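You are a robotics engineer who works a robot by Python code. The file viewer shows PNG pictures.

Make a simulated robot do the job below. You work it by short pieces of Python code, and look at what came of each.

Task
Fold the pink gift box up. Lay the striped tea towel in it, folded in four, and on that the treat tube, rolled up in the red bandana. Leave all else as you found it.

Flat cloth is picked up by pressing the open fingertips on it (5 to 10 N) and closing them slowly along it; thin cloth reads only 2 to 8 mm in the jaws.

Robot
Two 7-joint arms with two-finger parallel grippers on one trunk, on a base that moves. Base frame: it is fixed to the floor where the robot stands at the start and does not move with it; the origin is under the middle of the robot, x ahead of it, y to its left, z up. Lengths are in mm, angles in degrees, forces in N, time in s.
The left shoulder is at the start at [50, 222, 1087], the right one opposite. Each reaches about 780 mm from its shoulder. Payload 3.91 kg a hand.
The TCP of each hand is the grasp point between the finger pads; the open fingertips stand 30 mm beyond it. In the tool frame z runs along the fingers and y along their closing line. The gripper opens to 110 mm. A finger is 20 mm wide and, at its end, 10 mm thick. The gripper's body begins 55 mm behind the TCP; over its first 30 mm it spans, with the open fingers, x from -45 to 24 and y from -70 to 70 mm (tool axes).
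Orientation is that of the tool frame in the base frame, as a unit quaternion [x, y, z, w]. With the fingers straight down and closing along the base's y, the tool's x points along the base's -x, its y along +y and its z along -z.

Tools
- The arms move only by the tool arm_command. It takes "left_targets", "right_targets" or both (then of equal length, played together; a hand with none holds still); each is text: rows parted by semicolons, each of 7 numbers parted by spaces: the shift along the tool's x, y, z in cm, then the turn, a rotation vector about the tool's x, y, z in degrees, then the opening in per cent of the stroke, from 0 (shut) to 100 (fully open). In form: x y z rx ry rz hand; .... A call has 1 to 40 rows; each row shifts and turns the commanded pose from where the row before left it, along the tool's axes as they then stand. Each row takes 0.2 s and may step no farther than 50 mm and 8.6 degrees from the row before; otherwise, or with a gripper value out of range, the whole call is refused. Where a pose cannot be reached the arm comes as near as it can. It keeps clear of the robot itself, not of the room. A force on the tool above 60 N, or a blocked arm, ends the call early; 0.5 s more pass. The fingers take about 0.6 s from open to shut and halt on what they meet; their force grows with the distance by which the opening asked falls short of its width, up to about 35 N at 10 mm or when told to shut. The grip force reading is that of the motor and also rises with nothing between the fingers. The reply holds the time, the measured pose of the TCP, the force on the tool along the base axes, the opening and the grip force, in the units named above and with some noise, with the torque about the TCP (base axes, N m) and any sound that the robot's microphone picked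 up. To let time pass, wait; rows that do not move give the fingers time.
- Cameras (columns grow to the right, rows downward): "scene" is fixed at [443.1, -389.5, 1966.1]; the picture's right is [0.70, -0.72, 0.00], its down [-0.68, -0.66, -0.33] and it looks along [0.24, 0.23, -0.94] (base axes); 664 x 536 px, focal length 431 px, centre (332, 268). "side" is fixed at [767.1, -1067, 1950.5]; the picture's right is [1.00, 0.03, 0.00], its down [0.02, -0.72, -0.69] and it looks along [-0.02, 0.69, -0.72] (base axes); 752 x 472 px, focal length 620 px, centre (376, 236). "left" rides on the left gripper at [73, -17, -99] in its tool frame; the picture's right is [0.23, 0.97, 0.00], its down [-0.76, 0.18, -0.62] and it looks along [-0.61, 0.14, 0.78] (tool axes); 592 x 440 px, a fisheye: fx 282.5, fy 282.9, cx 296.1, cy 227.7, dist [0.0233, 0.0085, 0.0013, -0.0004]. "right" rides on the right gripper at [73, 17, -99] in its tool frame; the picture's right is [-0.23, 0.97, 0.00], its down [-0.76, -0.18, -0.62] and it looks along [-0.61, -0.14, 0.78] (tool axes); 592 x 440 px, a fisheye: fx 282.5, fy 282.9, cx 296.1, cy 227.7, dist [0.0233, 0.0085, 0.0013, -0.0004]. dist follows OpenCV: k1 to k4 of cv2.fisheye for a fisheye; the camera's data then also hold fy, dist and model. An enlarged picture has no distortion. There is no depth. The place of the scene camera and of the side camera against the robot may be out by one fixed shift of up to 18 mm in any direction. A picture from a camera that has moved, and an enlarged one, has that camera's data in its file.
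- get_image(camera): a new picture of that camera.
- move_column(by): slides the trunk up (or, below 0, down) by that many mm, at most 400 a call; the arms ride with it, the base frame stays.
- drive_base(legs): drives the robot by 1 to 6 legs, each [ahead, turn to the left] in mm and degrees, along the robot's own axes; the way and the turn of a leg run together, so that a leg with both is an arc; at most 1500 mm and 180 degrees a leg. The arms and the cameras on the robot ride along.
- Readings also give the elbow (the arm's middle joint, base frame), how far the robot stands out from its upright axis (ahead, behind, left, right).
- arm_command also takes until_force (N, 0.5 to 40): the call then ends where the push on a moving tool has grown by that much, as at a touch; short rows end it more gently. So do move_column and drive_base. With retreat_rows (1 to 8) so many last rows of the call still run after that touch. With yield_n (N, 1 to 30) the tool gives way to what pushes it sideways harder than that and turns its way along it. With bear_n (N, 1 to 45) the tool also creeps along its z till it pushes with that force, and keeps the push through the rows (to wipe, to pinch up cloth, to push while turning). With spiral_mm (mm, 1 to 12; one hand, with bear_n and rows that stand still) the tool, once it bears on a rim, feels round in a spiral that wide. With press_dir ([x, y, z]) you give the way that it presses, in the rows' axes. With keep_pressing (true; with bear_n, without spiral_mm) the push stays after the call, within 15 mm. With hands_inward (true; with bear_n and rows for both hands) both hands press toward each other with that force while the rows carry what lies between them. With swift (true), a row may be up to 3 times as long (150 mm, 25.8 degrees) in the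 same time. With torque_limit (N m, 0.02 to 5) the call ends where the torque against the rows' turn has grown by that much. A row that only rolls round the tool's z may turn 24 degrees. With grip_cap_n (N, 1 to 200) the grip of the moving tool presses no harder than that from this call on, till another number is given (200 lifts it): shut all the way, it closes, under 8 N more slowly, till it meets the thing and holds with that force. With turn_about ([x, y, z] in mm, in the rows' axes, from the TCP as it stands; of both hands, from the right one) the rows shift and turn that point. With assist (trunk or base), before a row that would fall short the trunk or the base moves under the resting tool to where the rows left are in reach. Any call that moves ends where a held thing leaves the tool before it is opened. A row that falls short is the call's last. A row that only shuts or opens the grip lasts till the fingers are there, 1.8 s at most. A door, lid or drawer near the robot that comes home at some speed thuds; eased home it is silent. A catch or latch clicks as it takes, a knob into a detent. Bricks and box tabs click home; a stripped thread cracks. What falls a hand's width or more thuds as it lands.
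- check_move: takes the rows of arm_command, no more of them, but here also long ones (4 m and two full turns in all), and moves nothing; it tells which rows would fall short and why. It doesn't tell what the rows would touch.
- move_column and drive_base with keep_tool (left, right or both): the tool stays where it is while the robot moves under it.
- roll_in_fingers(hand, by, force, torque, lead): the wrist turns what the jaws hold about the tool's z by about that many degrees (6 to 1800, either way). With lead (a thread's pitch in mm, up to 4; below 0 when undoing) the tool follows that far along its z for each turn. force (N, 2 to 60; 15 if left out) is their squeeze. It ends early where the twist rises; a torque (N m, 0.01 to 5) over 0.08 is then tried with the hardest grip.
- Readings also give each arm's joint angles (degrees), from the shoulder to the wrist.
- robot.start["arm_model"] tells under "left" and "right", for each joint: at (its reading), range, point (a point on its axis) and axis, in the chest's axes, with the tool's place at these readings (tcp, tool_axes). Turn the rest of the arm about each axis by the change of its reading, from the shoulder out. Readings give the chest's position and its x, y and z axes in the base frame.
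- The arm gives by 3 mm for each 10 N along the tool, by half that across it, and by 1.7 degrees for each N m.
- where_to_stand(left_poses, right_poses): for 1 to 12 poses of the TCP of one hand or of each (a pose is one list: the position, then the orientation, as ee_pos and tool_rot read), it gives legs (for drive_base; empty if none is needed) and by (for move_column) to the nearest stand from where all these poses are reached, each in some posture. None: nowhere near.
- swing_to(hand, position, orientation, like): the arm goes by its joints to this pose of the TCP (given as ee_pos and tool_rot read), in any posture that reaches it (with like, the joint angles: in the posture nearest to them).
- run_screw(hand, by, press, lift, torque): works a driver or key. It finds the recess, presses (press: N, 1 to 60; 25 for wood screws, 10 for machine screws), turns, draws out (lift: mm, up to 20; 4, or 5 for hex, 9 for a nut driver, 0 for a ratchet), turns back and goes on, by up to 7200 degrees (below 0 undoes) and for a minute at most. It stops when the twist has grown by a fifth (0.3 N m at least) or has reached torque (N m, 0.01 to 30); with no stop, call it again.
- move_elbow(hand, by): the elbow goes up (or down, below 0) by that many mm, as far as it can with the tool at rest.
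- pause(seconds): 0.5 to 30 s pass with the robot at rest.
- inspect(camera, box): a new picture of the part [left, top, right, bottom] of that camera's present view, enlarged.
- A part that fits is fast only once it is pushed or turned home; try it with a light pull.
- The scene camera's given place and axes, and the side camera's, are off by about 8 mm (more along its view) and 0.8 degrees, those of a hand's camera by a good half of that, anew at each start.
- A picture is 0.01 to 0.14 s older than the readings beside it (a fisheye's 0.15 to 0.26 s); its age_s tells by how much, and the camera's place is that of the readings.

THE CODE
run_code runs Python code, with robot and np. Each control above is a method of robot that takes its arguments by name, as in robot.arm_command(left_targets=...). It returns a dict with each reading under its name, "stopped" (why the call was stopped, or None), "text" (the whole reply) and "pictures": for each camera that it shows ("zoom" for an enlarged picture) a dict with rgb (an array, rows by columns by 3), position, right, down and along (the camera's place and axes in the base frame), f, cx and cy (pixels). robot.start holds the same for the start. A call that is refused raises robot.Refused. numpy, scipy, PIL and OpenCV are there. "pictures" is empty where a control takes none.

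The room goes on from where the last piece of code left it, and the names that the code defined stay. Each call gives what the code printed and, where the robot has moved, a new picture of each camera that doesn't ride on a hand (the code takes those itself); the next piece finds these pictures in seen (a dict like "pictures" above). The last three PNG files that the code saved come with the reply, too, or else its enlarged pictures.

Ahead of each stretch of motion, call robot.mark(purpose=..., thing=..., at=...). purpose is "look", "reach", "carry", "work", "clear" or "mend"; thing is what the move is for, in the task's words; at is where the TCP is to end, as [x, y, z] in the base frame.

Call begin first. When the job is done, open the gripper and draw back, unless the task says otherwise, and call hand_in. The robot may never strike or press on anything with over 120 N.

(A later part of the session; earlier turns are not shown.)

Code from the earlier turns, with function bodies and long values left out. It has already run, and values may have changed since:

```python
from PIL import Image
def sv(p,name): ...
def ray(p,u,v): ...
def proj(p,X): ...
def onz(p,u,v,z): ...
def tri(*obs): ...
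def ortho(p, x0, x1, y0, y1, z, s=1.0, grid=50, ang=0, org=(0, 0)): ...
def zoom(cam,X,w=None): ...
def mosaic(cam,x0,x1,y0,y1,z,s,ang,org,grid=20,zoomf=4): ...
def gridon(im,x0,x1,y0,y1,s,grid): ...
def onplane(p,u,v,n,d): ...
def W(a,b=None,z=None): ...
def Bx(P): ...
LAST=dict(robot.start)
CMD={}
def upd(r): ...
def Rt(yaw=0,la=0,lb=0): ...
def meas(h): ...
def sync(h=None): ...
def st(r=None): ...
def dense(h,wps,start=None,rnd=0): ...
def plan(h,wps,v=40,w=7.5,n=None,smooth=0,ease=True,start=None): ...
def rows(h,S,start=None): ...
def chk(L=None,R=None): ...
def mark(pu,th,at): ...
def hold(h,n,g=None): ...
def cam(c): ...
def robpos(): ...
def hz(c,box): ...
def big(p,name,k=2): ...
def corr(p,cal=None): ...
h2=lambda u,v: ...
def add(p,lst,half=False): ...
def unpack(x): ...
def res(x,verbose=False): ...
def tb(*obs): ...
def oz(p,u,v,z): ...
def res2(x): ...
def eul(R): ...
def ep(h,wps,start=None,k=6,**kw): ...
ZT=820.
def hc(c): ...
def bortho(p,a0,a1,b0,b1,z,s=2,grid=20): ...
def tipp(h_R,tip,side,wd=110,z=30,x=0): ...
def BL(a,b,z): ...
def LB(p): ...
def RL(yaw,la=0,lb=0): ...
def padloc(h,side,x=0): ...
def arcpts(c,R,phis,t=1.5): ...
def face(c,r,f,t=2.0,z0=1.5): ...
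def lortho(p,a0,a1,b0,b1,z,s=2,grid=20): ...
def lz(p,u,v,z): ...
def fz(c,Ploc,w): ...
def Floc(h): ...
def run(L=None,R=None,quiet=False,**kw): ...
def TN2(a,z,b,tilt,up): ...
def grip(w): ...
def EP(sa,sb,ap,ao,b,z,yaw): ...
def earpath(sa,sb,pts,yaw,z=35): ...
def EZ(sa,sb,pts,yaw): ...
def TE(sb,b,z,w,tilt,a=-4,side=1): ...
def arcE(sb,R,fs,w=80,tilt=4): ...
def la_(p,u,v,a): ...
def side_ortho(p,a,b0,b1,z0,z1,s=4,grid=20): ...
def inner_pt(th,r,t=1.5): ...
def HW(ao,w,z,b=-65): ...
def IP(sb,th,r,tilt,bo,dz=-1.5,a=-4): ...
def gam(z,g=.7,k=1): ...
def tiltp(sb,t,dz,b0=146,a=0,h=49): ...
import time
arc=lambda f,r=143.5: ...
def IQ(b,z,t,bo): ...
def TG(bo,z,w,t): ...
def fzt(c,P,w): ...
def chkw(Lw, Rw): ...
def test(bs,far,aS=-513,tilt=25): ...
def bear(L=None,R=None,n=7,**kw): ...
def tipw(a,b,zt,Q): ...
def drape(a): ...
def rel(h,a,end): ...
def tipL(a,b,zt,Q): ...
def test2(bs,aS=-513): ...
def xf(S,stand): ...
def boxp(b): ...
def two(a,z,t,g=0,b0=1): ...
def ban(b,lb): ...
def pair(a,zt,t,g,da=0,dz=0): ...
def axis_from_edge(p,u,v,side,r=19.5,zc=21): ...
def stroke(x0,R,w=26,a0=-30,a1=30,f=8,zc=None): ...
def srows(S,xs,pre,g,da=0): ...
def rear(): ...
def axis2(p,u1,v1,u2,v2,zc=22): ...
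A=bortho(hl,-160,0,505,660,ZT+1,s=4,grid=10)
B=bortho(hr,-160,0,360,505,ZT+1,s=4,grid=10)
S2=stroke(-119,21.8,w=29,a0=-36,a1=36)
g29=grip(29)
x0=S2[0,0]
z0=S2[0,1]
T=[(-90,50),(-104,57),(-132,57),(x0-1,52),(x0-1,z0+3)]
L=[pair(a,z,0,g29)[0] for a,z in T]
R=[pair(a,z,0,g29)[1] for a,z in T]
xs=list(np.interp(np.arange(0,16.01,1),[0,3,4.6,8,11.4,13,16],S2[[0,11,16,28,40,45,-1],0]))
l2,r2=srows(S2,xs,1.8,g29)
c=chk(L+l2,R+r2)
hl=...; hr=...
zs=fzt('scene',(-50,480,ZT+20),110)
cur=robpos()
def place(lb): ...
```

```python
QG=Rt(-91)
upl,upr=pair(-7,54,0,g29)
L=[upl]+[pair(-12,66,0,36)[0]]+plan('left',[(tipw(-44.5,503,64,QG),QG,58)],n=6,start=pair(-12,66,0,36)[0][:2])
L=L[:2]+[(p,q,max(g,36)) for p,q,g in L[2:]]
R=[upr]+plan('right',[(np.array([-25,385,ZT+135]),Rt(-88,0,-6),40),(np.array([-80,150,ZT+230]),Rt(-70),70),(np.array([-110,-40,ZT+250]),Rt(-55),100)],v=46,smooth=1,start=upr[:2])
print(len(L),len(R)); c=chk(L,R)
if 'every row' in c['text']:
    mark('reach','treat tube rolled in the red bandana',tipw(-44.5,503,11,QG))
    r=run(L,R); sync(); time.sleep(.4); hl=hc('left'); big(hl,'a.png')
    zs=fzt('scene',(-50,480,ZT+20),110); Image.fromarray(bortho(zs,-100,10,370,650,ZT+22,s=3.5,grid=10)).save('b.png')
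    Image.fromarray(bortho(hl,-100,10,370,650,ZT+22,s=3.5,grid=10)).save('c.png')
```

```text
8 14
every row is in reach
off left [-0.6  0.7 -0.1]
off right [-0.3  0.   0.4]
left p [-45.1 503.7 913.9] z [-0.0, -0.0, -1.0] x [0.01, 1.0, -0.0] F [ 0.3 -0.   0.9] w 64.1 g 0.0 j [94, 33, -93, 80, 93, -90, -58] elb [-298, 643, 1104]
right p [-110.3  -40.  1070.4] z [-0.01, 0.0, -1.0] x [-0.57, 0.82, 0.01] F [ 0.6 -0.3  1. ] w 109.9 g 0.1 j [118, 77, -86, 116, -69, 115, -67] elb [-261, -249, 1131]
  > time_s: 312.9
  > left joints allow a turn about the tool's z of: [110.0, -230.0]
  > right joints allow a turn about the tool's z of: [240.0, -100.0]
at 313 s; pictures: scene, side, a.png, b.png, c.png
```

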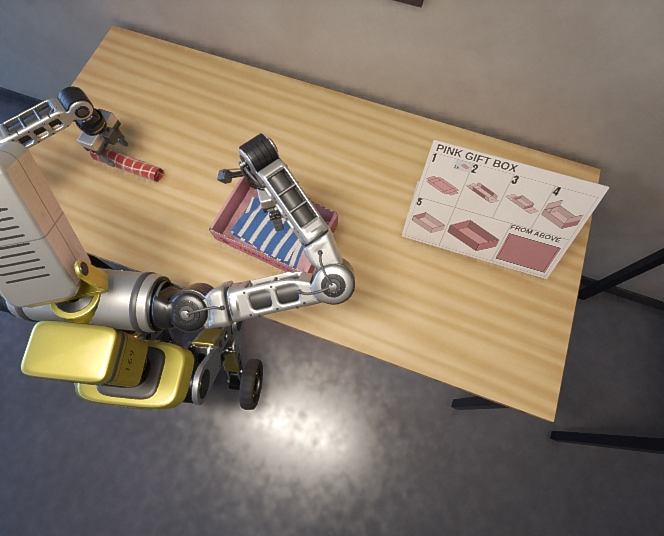

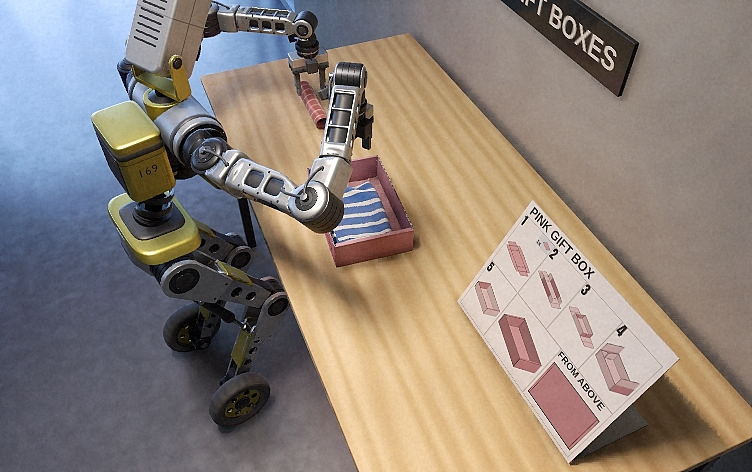

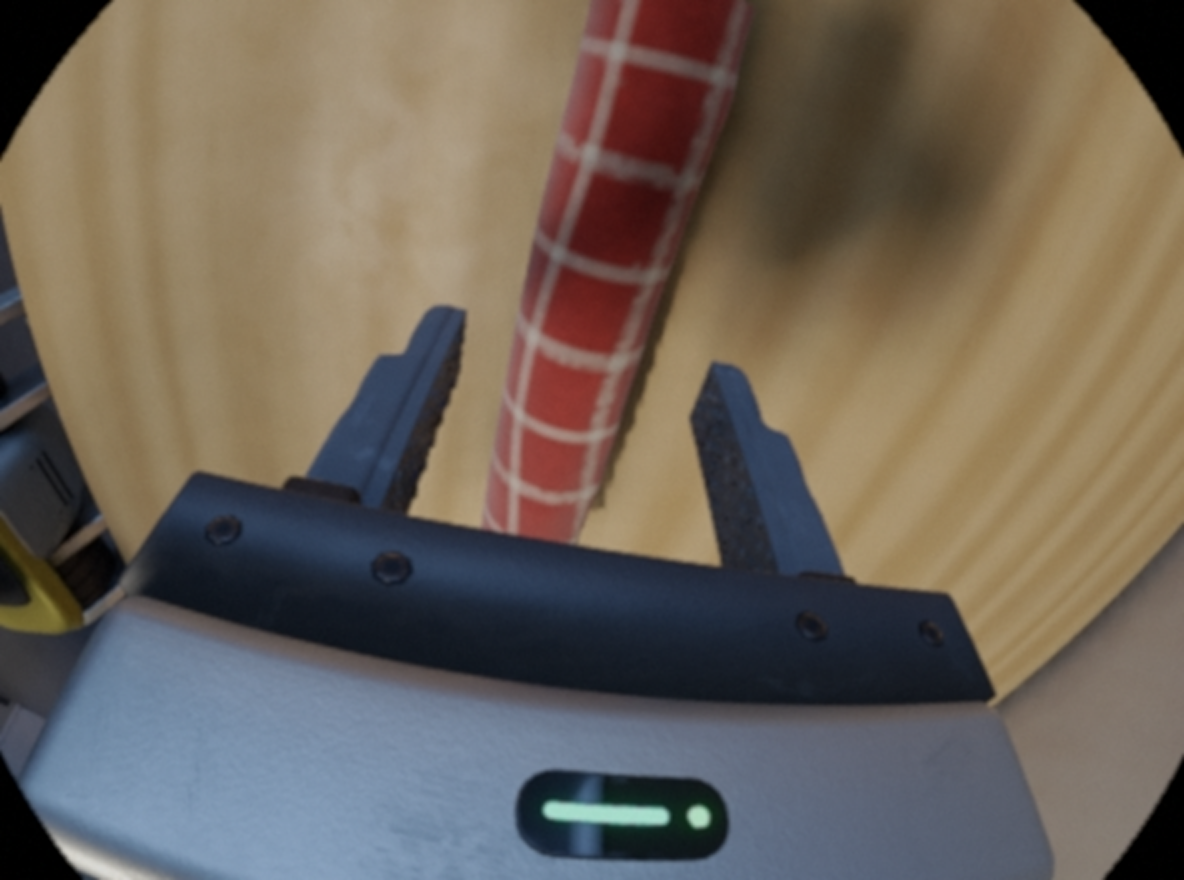

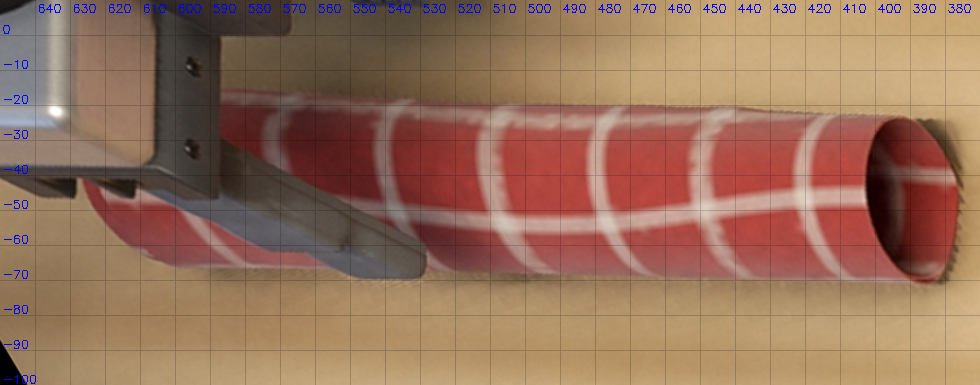

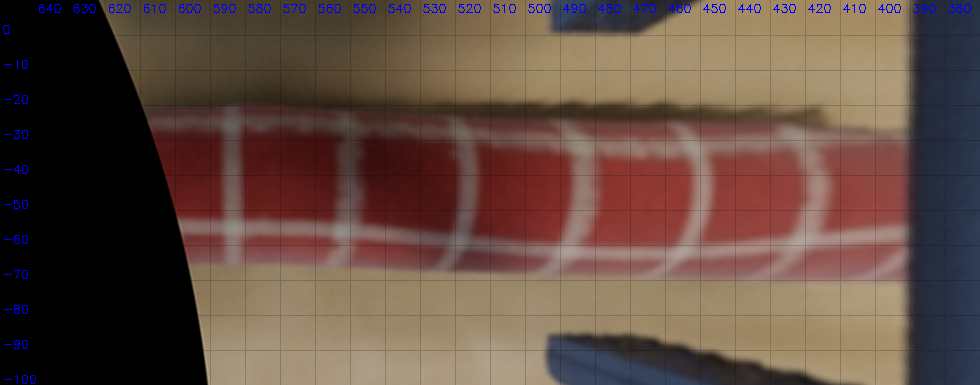

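```python
QG=Rt(-91.7); PG=tipw(-45.5,504,10,QG)
L=plan('left',[(PG,QG,54)],v=20,n=4)
r=run(L,quiet=True)
r=run([(PG,QG,0)]*2,grip_cap_n=10,quiet=True); print(LAST['left_gripper_width'],LAST['left_grasp_force'])
if 34<LAST['left_gripper_width']<48 and LAST['left_grasp_force']>6:
    mark('carry','treat tube rolled in the red bandana',tipL(3,6,19,RL(-90)))
    L=plan('left',[(PG+[0,0,70],QG,0),(np.array([-75,400,ZT+170]),Rt(-88),0),(np.array([-70,290,ZT+175]),Rt(-78),0)],v=32,smooth=1)
    r=run(L); sync('left'); time.sleep(.5)
hl=hc('left'); big(hl,'a.png'); p=meas('left')[0]-[0,0,25]
sv(fzt('scene',p,120),'b.png'); sv(fzt('side',p,110),'c.png')
```

```text
42.0 6.9
off left [-0.2 -0.5  0. ]
left p [-70.2 289.5 995. ] z [-0.0, 0.0, -1.0] x [-0.2, 0.98, 0.0] F [-0.2 -0.6 -0.6] w 42.0 g 7.5 j [102, 6, -87, 78, 101, -97, -20] elb [-236, 523, 1149]
right p [-110.2  -39.8 1070.5] z [-0.0, 0.0, -1.0] x [-0.57, 0.82, 0.0] F [-0.2  0.4  0. ] w 109.9 g 0.1 j [118, 77, -86, 116, -68, 115, -66] elb [-260, -249, 1131]
  > time_s: 318.7
  > left joints allow a turn about the tool's z of: [150.0, -220.0]
at 319 s; pictures: scene, side, a.png, b.png, c.png
```

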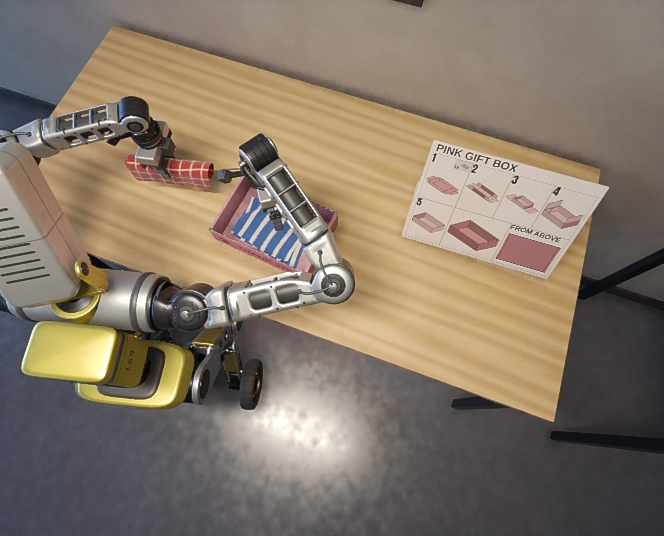

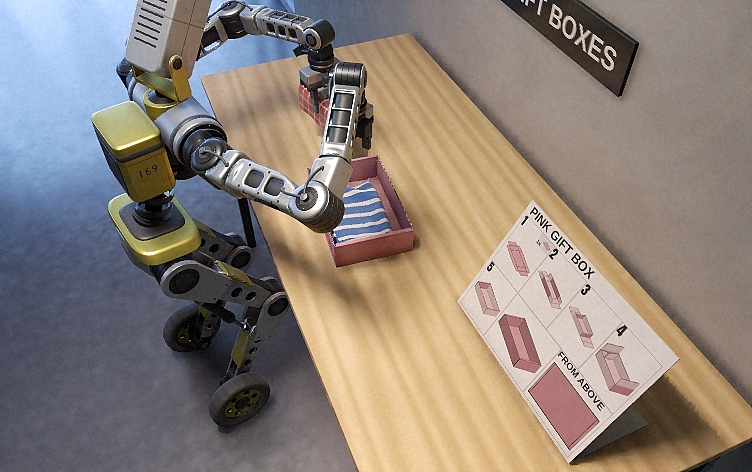

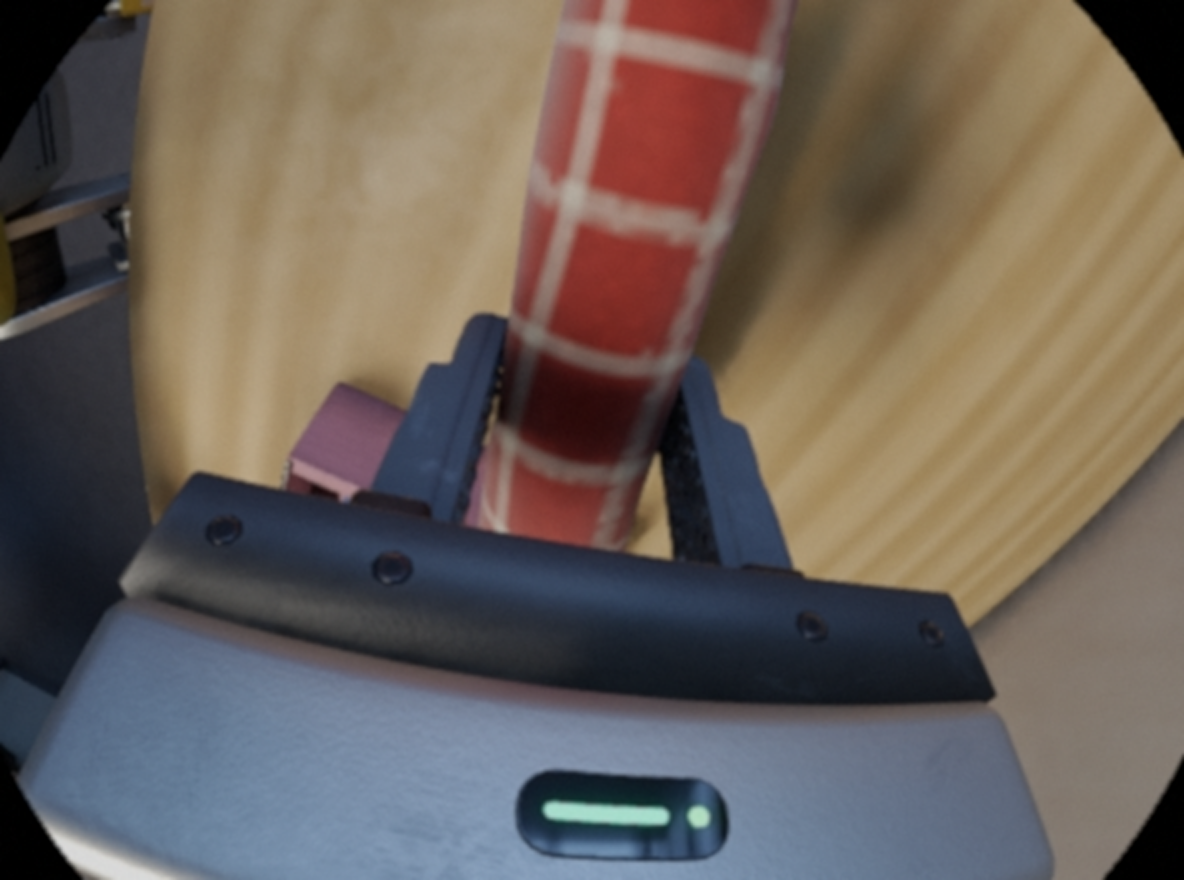

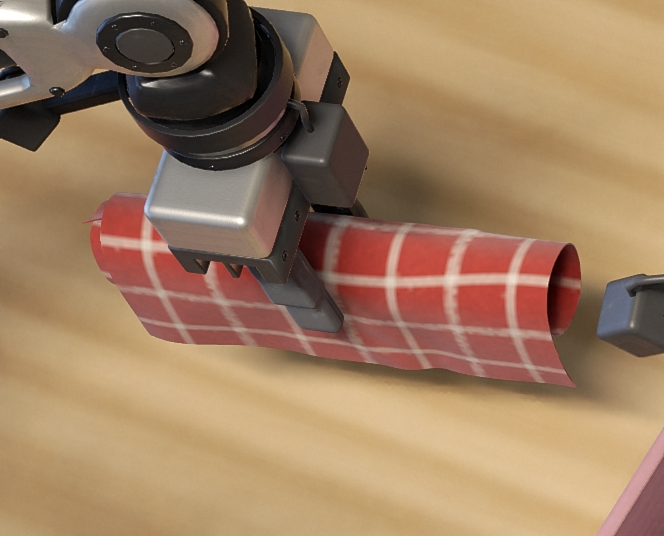

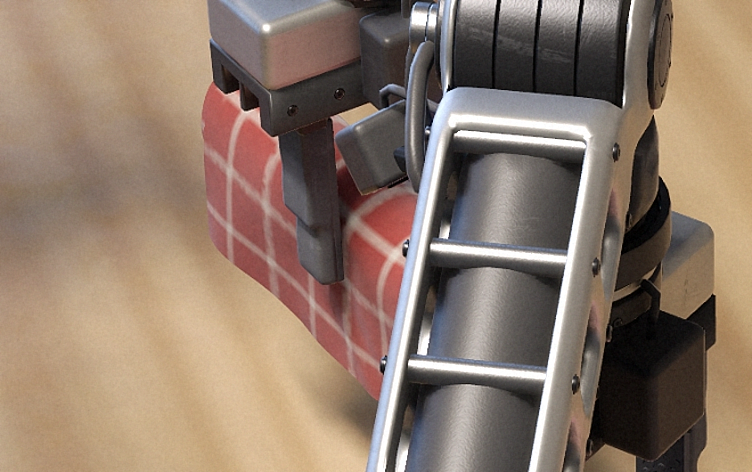

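```python
r=upd(robot.drive_base(legs=[[0,-26.5]])); print(r['stopped'],robpos()); sync()
QB=RL(-90)
L=plan('left',[(tipL(45,7,105,QB),QB,0)],v=30)
c=chk(L)
if 'every row' in c['text']:
    r=run(L); time.sleep(.6)
hl=hc('left'); big(hl,'a.png'); zs=fz('scene',(0,0,50),150); zd=fz('side',(0,0,60),150)
sv(zs,'b.png'); sv(zd,'c.png')
```

```text
None (array([-505.5,  214. ]), -12.0)
every row is in reach
off left [ 0.2  0.3 -0.9]
left p [-45.3  -8.5 954.1] z [-0.0, 0.0, -1.0] x [0.1, 0.99, 0.0] F [-0.2  0.8 -0.4] w 42.0 g 7.0 j [97, -18, -90, 38, 96, -94, -28] elb [-168, 251, 1122]
right p [-263.5 -190.8 1070.5] z [-0.0, 0.0, -1.0] x [-0.15, 0.99, 0.0] F [-0.9 -0.6 -0.5] w 109.9 g 0.0 j [118, 77, -86, 116, -68, 115, -66] elb [-491, -311, 1131]
  > time_s: 326.6
  > left joints allow a turn about the tool's z of: [140.0, -200.0]
at 327 s; pictures: scene, side, a.png, b.png, c.png
```

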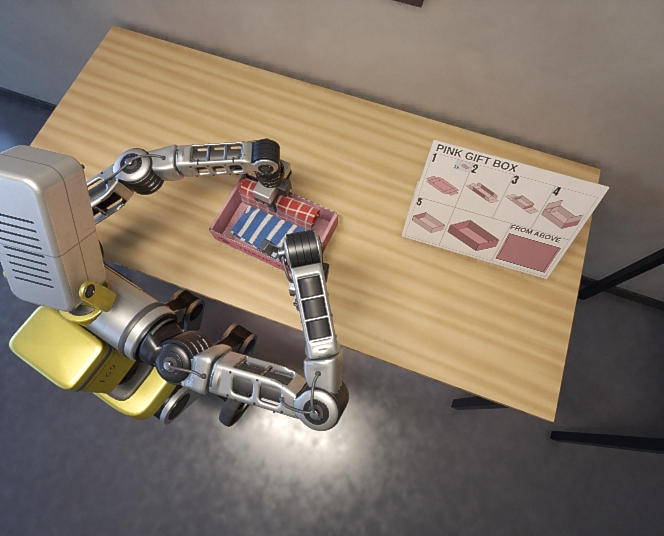

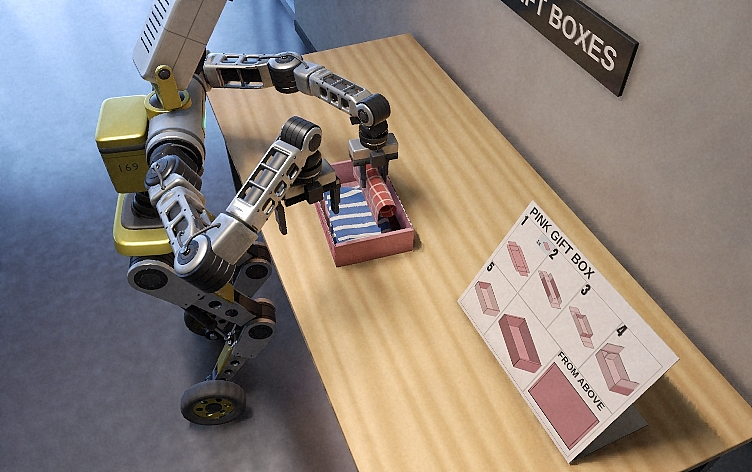

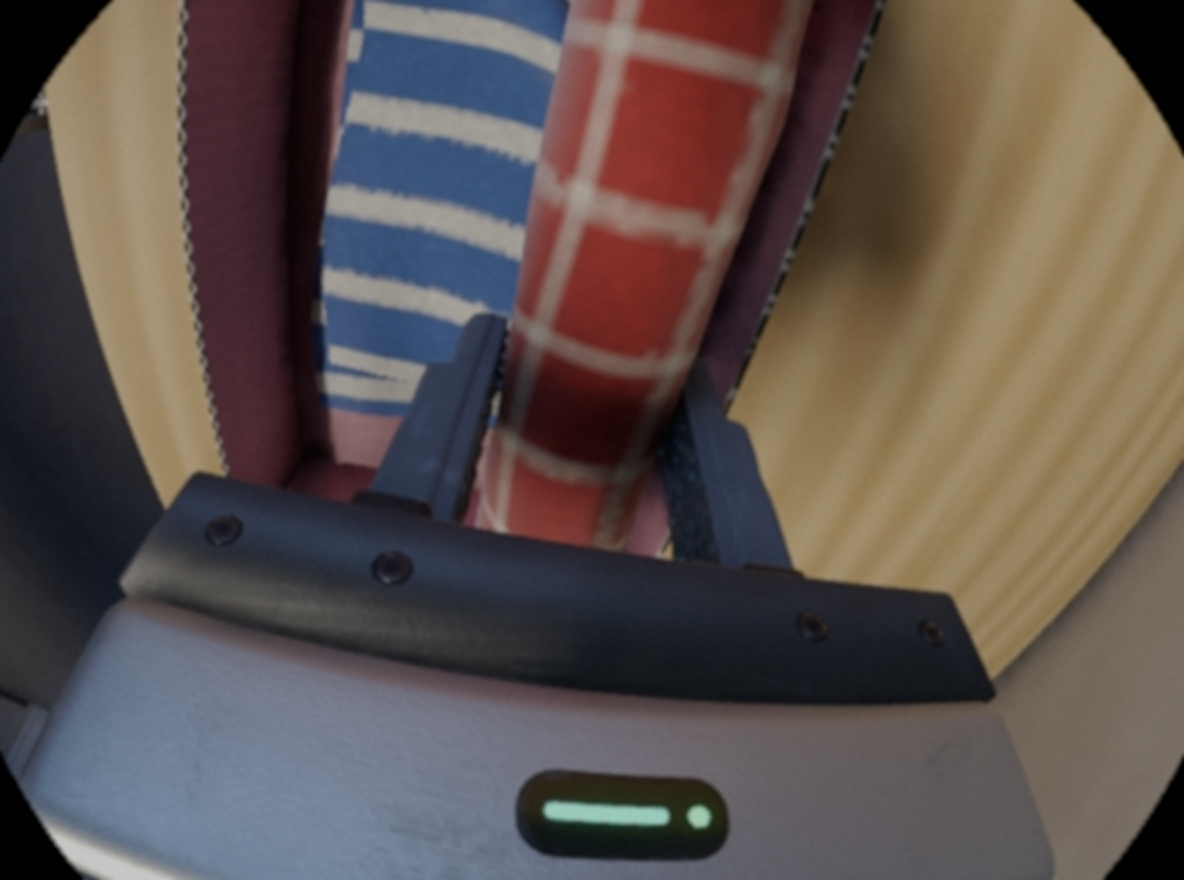

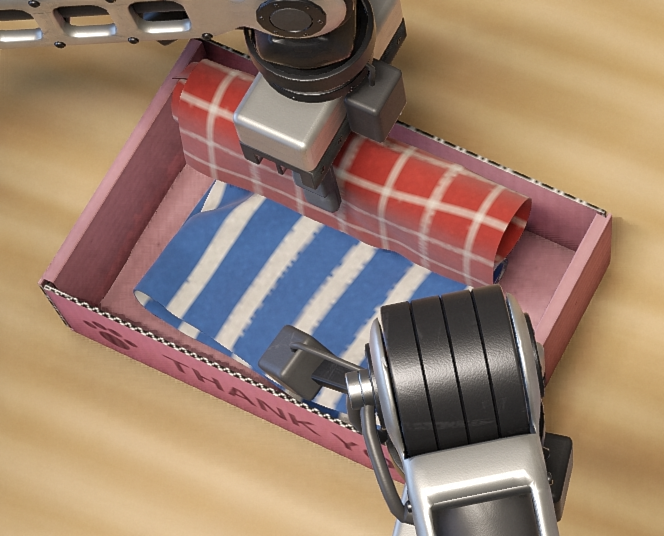

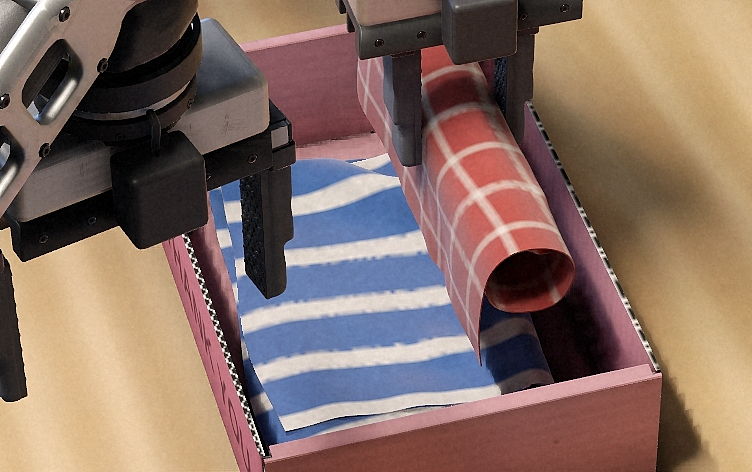

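```python
X,e=tb((zs,492,284),(zd,480,366)); print(LB(X),e)
P=[(50,62),(44,52),(30,40),(14,29),(2,21),(-1,17.5)]
L=plan('left',[(tipL(a,7,z,QB),QB,0) for a,z in P[:1]],v=25,n=2,ease=False); L+=plan('left',[(tipL(a,7,z,QB),QB,0) for a,z in P[1:]],n=8,start=L[-1][:2])
c=chk(L)
if 'every row' in c['text']:
    r=run(L); time.sleep(.6)
hl=hc('left'); big(hl,'a.png'); zs=fz('scene',(0,0,30),150); zd=fz('side',(0,-30,30),130)
sv(zs,'b.png'); sv(zd,'c.png')
```

```text
[ 27.8 -96.7  56.2] [3.9 3.9]
every row is in reach
off left [0.4 0.3 0.2]
left p [-90.9  -4.  867.7] z [-0.0, 0.0, -1.0] x [0.09, 1.0, 0.0] F [ 1.8 -0.3 -0.6] w 42.0 g 6.7 j [89, -12, -95, 58, 92, -85, -13] elb [-150, 277, 1082]
right p [-263.5 -190.9 1070.4] z [-0.0, 0.0, -1.0] x [-0.15, 0.99, 0.01] F [ 0.4 -0.5  0.3] w 109.9 g 0.0 j [118, 77, -86, 116, -69, 115, -66] elb [-491, -312, 1131]
  > time_s: 329.7
  > left joints allow a turn about the tool's z of: [150.0, -180.0]
at 330 s; pictures: scene, side, a.png, b.png, c.png
```

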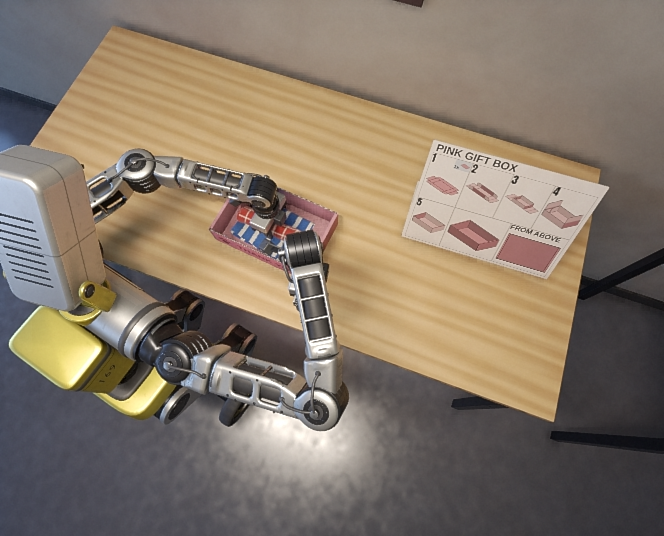

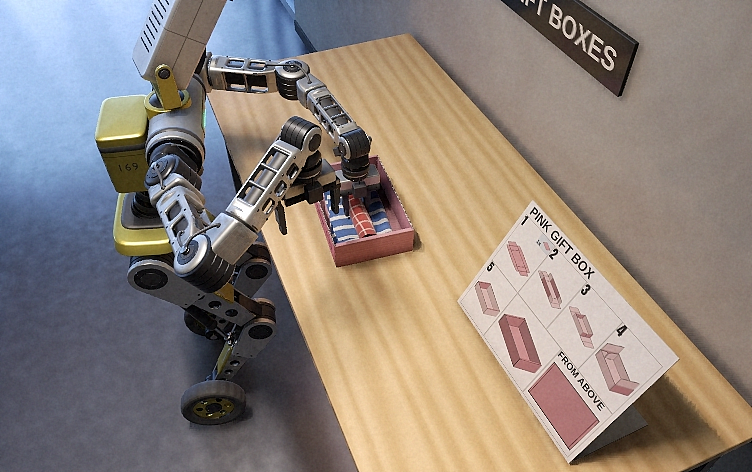

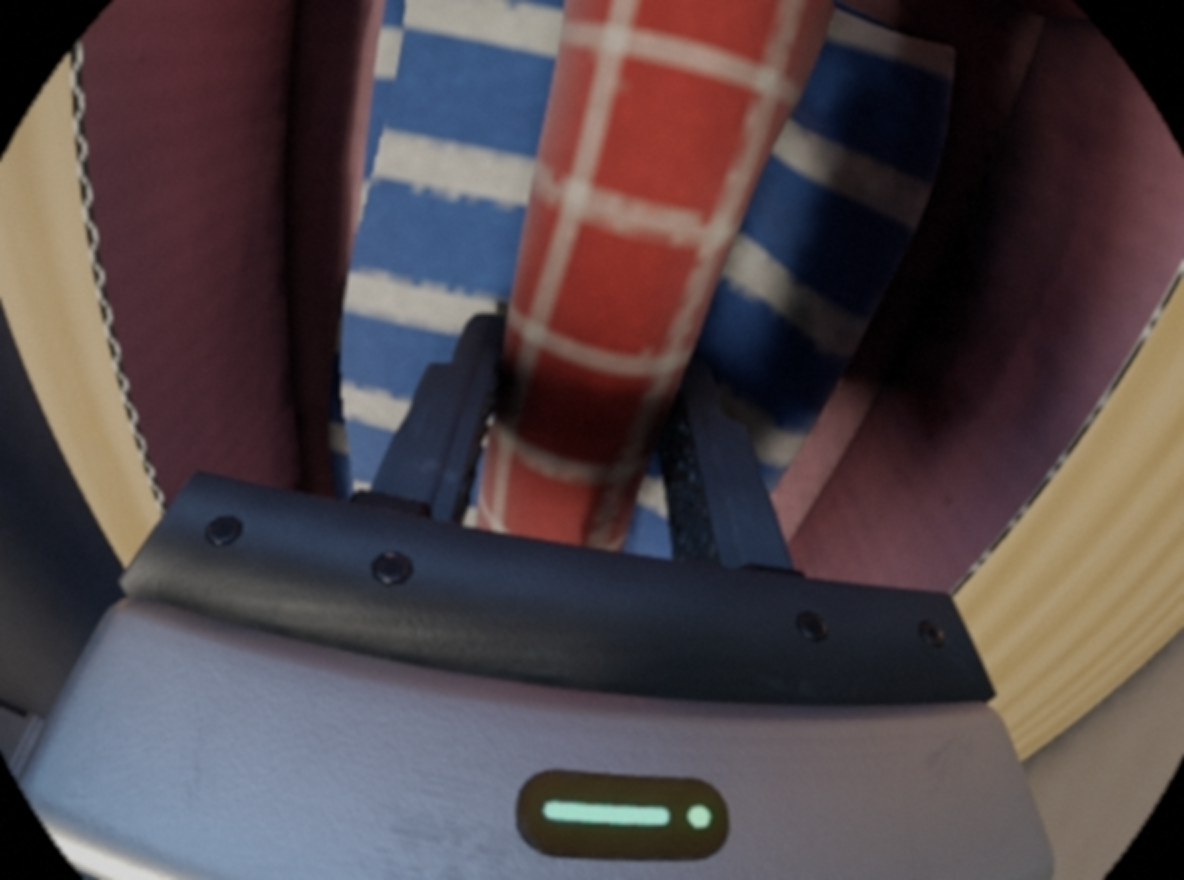

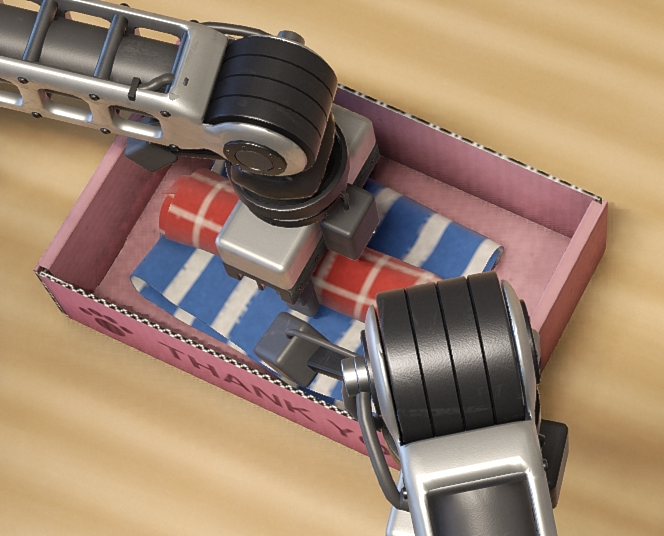

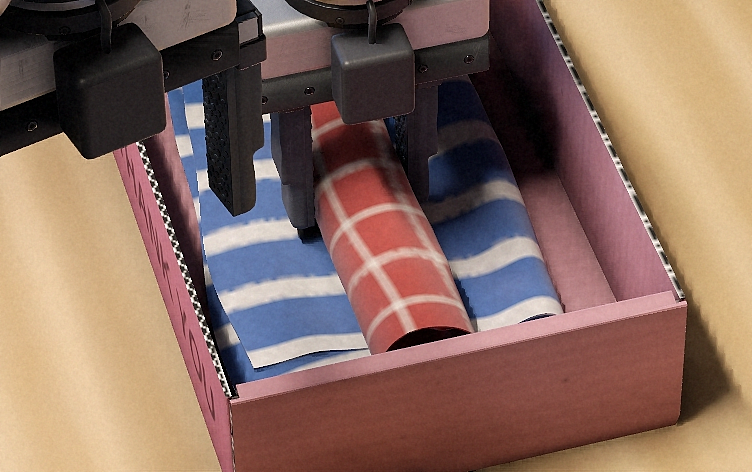

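```python
mark('clear','treat tube rolled in the red bandana',np.array([-170,230,ZT+260]))
p0=tipL(-1,7,15.8,QB)
L=[(p0,QB,0),(p0,QB,46),(p0,QB,56),(p0+[0,0,18],QB,60),(p0+[0,0,52],QB,64),(p0+[0,0,95],QB,80),(p0+[-3,5,135],QB,100)]
r=run(L,grip_cap_n=200); sync('left'); time.sleep(1.0)
hl=hc('left'); big(hl,'a.png'); zs=fz('scene',(0,0,30),150); zd=fz('side',(0,-10,30),140)
sv(zs,'b.png'); sv(zd,'c.png')
```

```text
off left [ 0.2  0.4 -0.1]
left p [ -94.1    1.1 1000.7] z [-0.0, -0.0, -1.0] x [0.09, 1.0, -0.0] F [-0.4 -0.2 -0.1] w 109.9 g 0.1 j [102, -12, -87, 56, 100, -97, -14] elb [-156, 281, 1151]
right p [-263.5 -190.8 1070.5] z [-0.0, 0.0, -1.0] x [-0.15, 0.99, 0.0] F [-0.4 -0.9  0. ] w 109.9 g 0.0 j [118, 77, -86, 116, -68, 115, -66] elb [-491, -311, 1131]
  > time_s: 332.3
  > left joints allow a turn about the tool's z of: [150.0, -190.0]
at 332 s; pictures: scene, side, a.png, b.png, c.png
```

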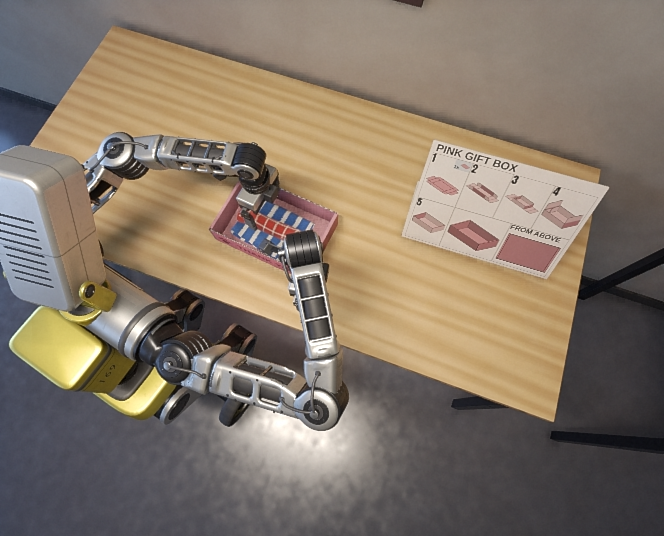

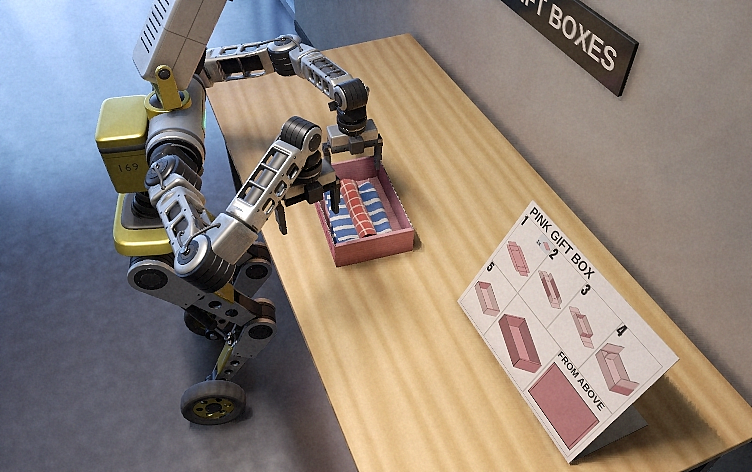

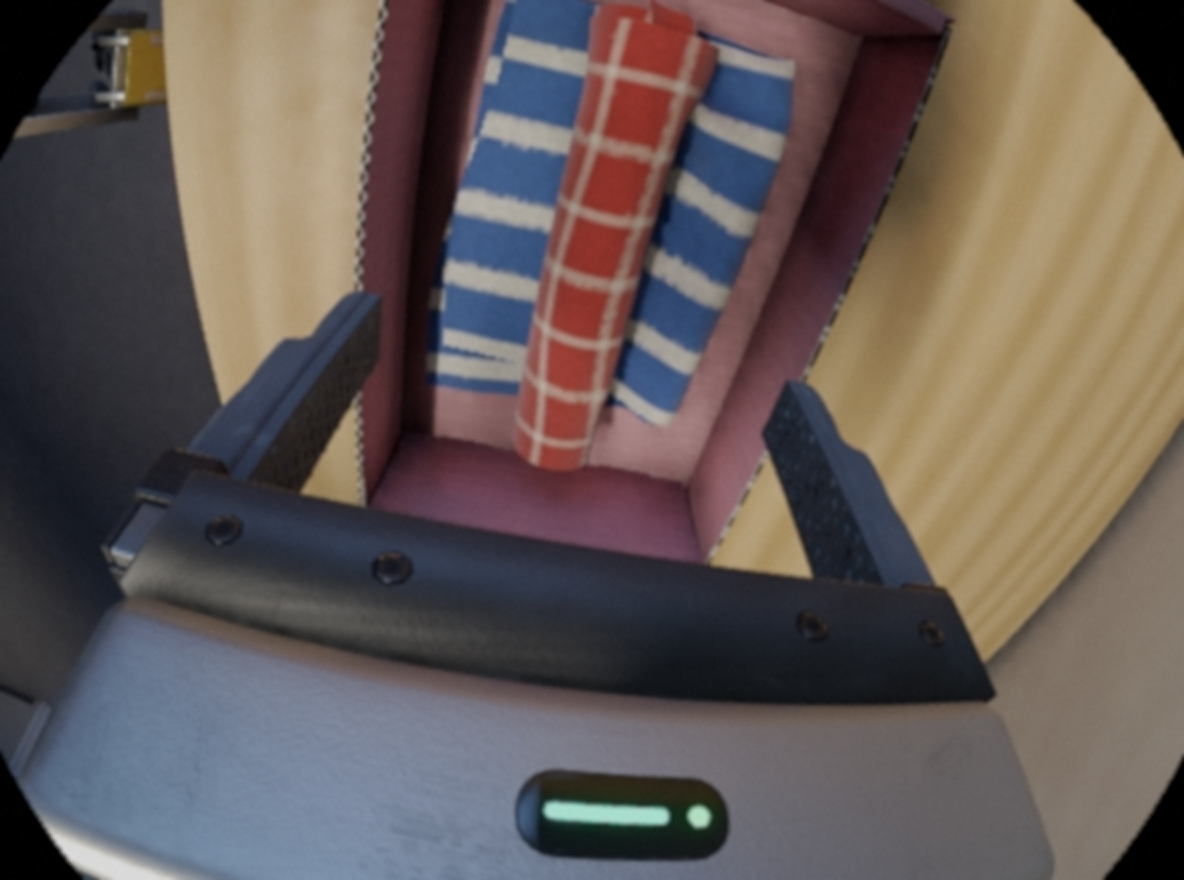

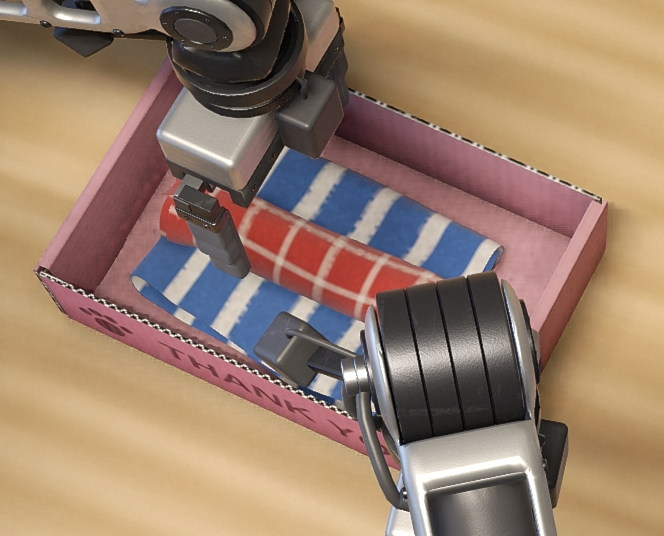

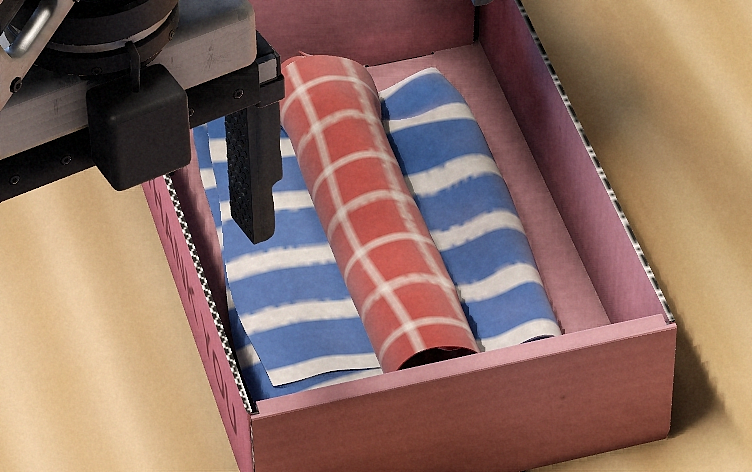

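```python
L=plan('left',[(np.array([-190,250,ZT+245]),Rt(-90),100)],v=45)
r=run(L); sync(); time.sleep(1.5)
zs=fz('scene',(0,0,30),150); zd=fz('side',(0,-10,30),150)
Image.fromarray(np.hstack([zs['rgb'][:472],zd['rgb']])).save('a.png')
s=hc('scene'); Image.fromarray(np.hstack([robot.start['pictures']['scene']['rgb'],s['rgb']])).save('b.png')
big(hc('left'),'c.png')
```

```text
off left [ 1.2  0.1 -0.9]
left p [-188.8  250.1 1064.1] z [-0.0, 0.0, -1.0] x [0.0, 1.0, 0.0] F [ 0.1 -1.3  0.9] w 109.9 g 0.1 j [113, 37, -79, 120, 119, -101, 10] elb [-155, 529, 1188]
right p [-263.6 -191.  1070.4] z [-0.0, 0.0, -1.0] x [-0.15, 0.99, 0.01] F [ 1.1 -0.6  0.4] w 109.9 g 0.1 j [118, 77, -86, 116, -68, 115, -66] elb [-491, -311, 1131]
  > time_s: 334.5
  > left joints allow a turn about the tool's z of: [190.0, -200.0]
at 334 s; pictures: scene, side, a.png, b.png, c.png
```

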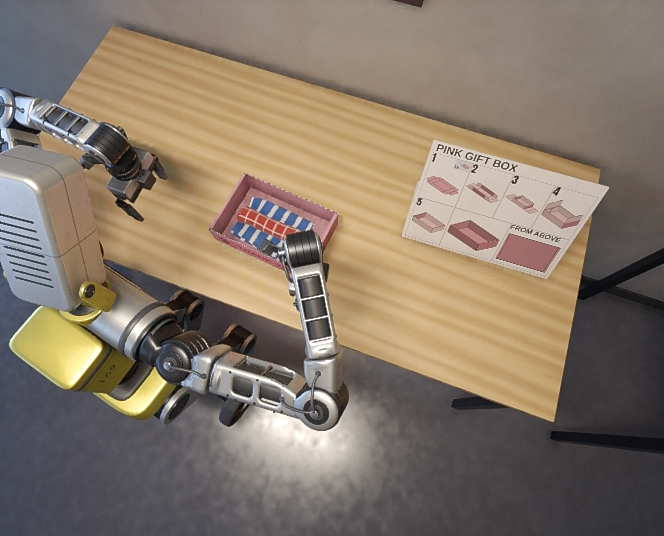

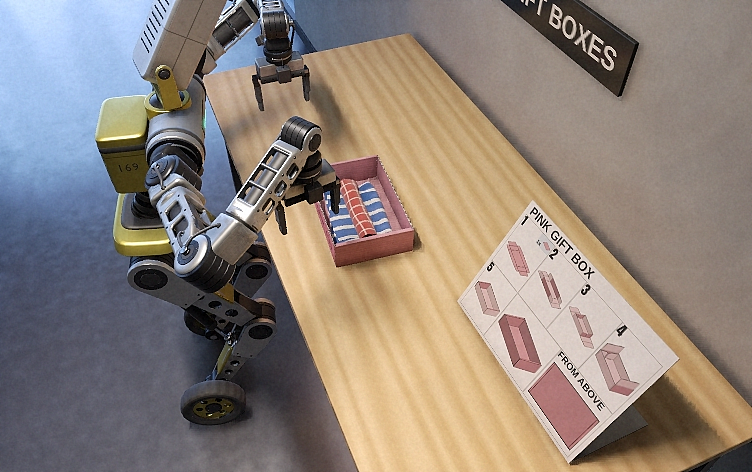

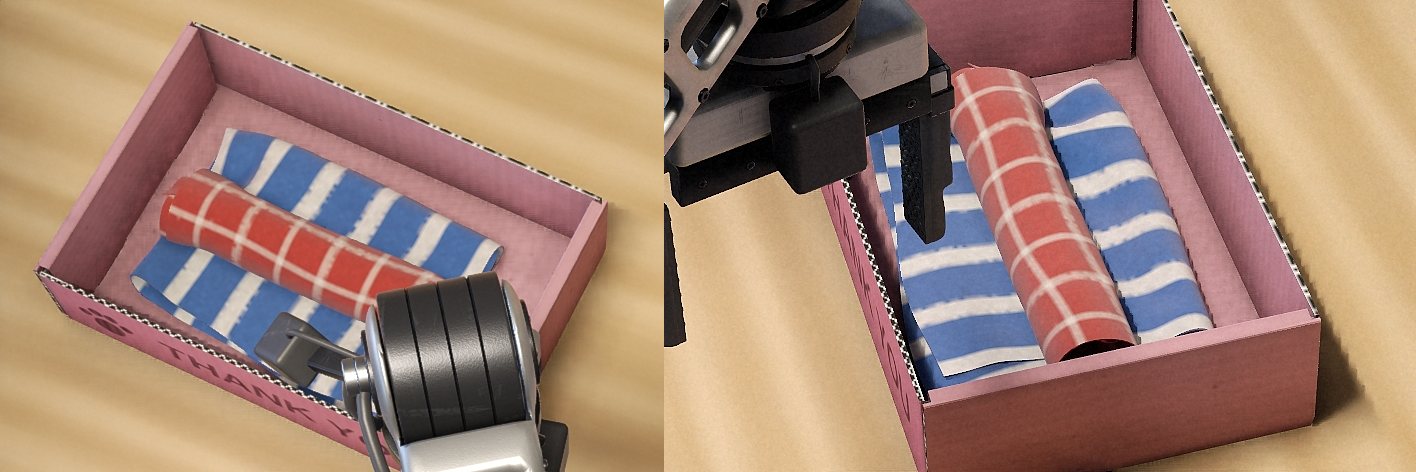

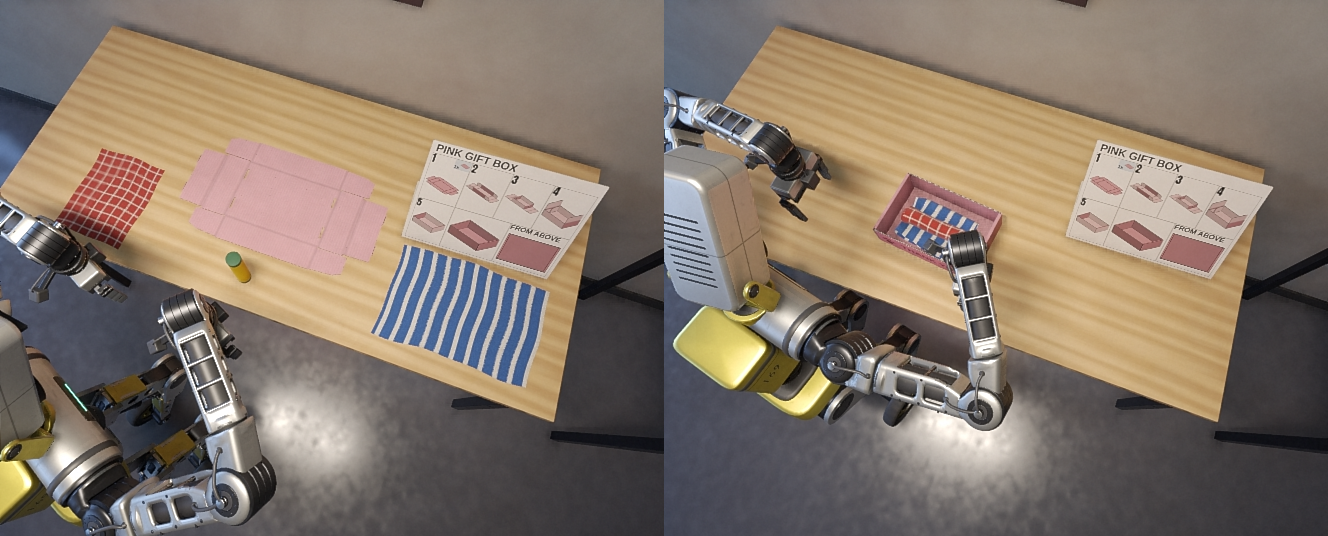

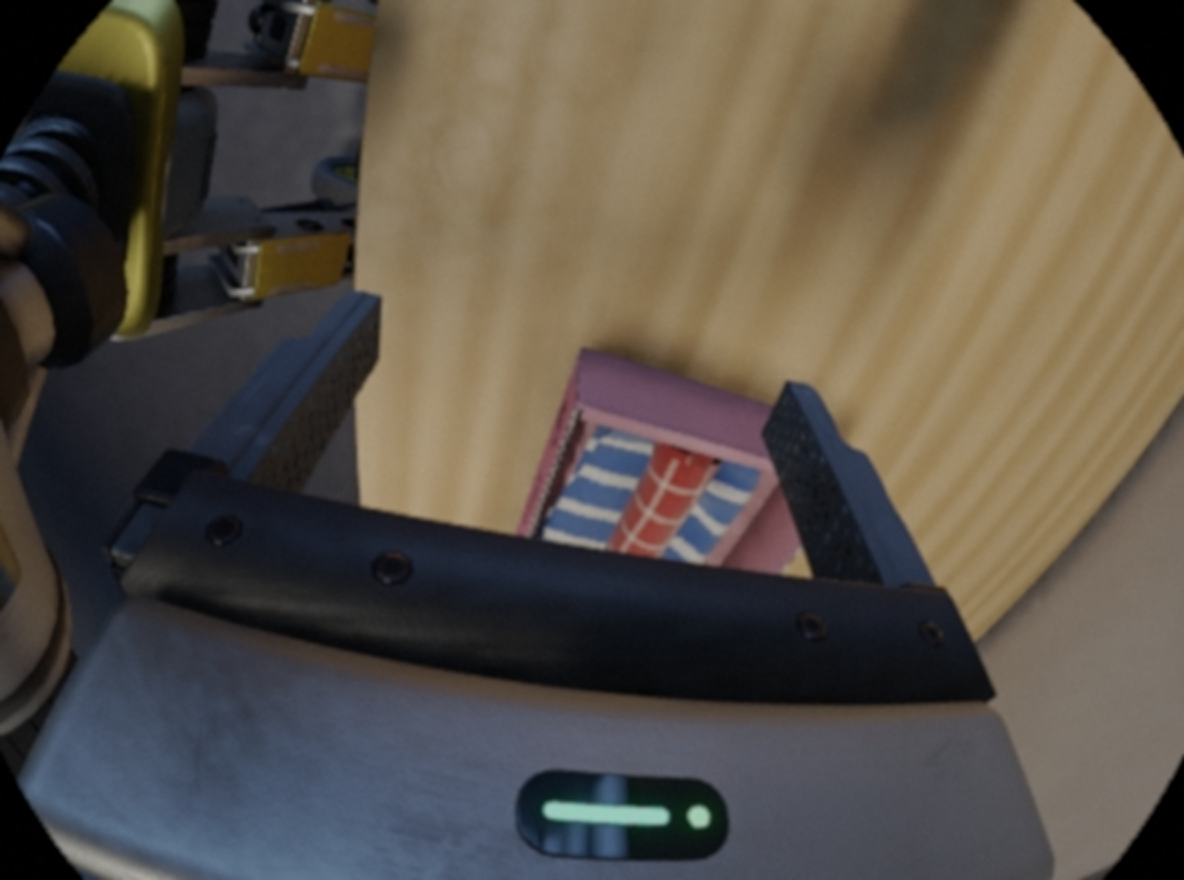

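Request:
hand_in()

```text
Handed in.
```

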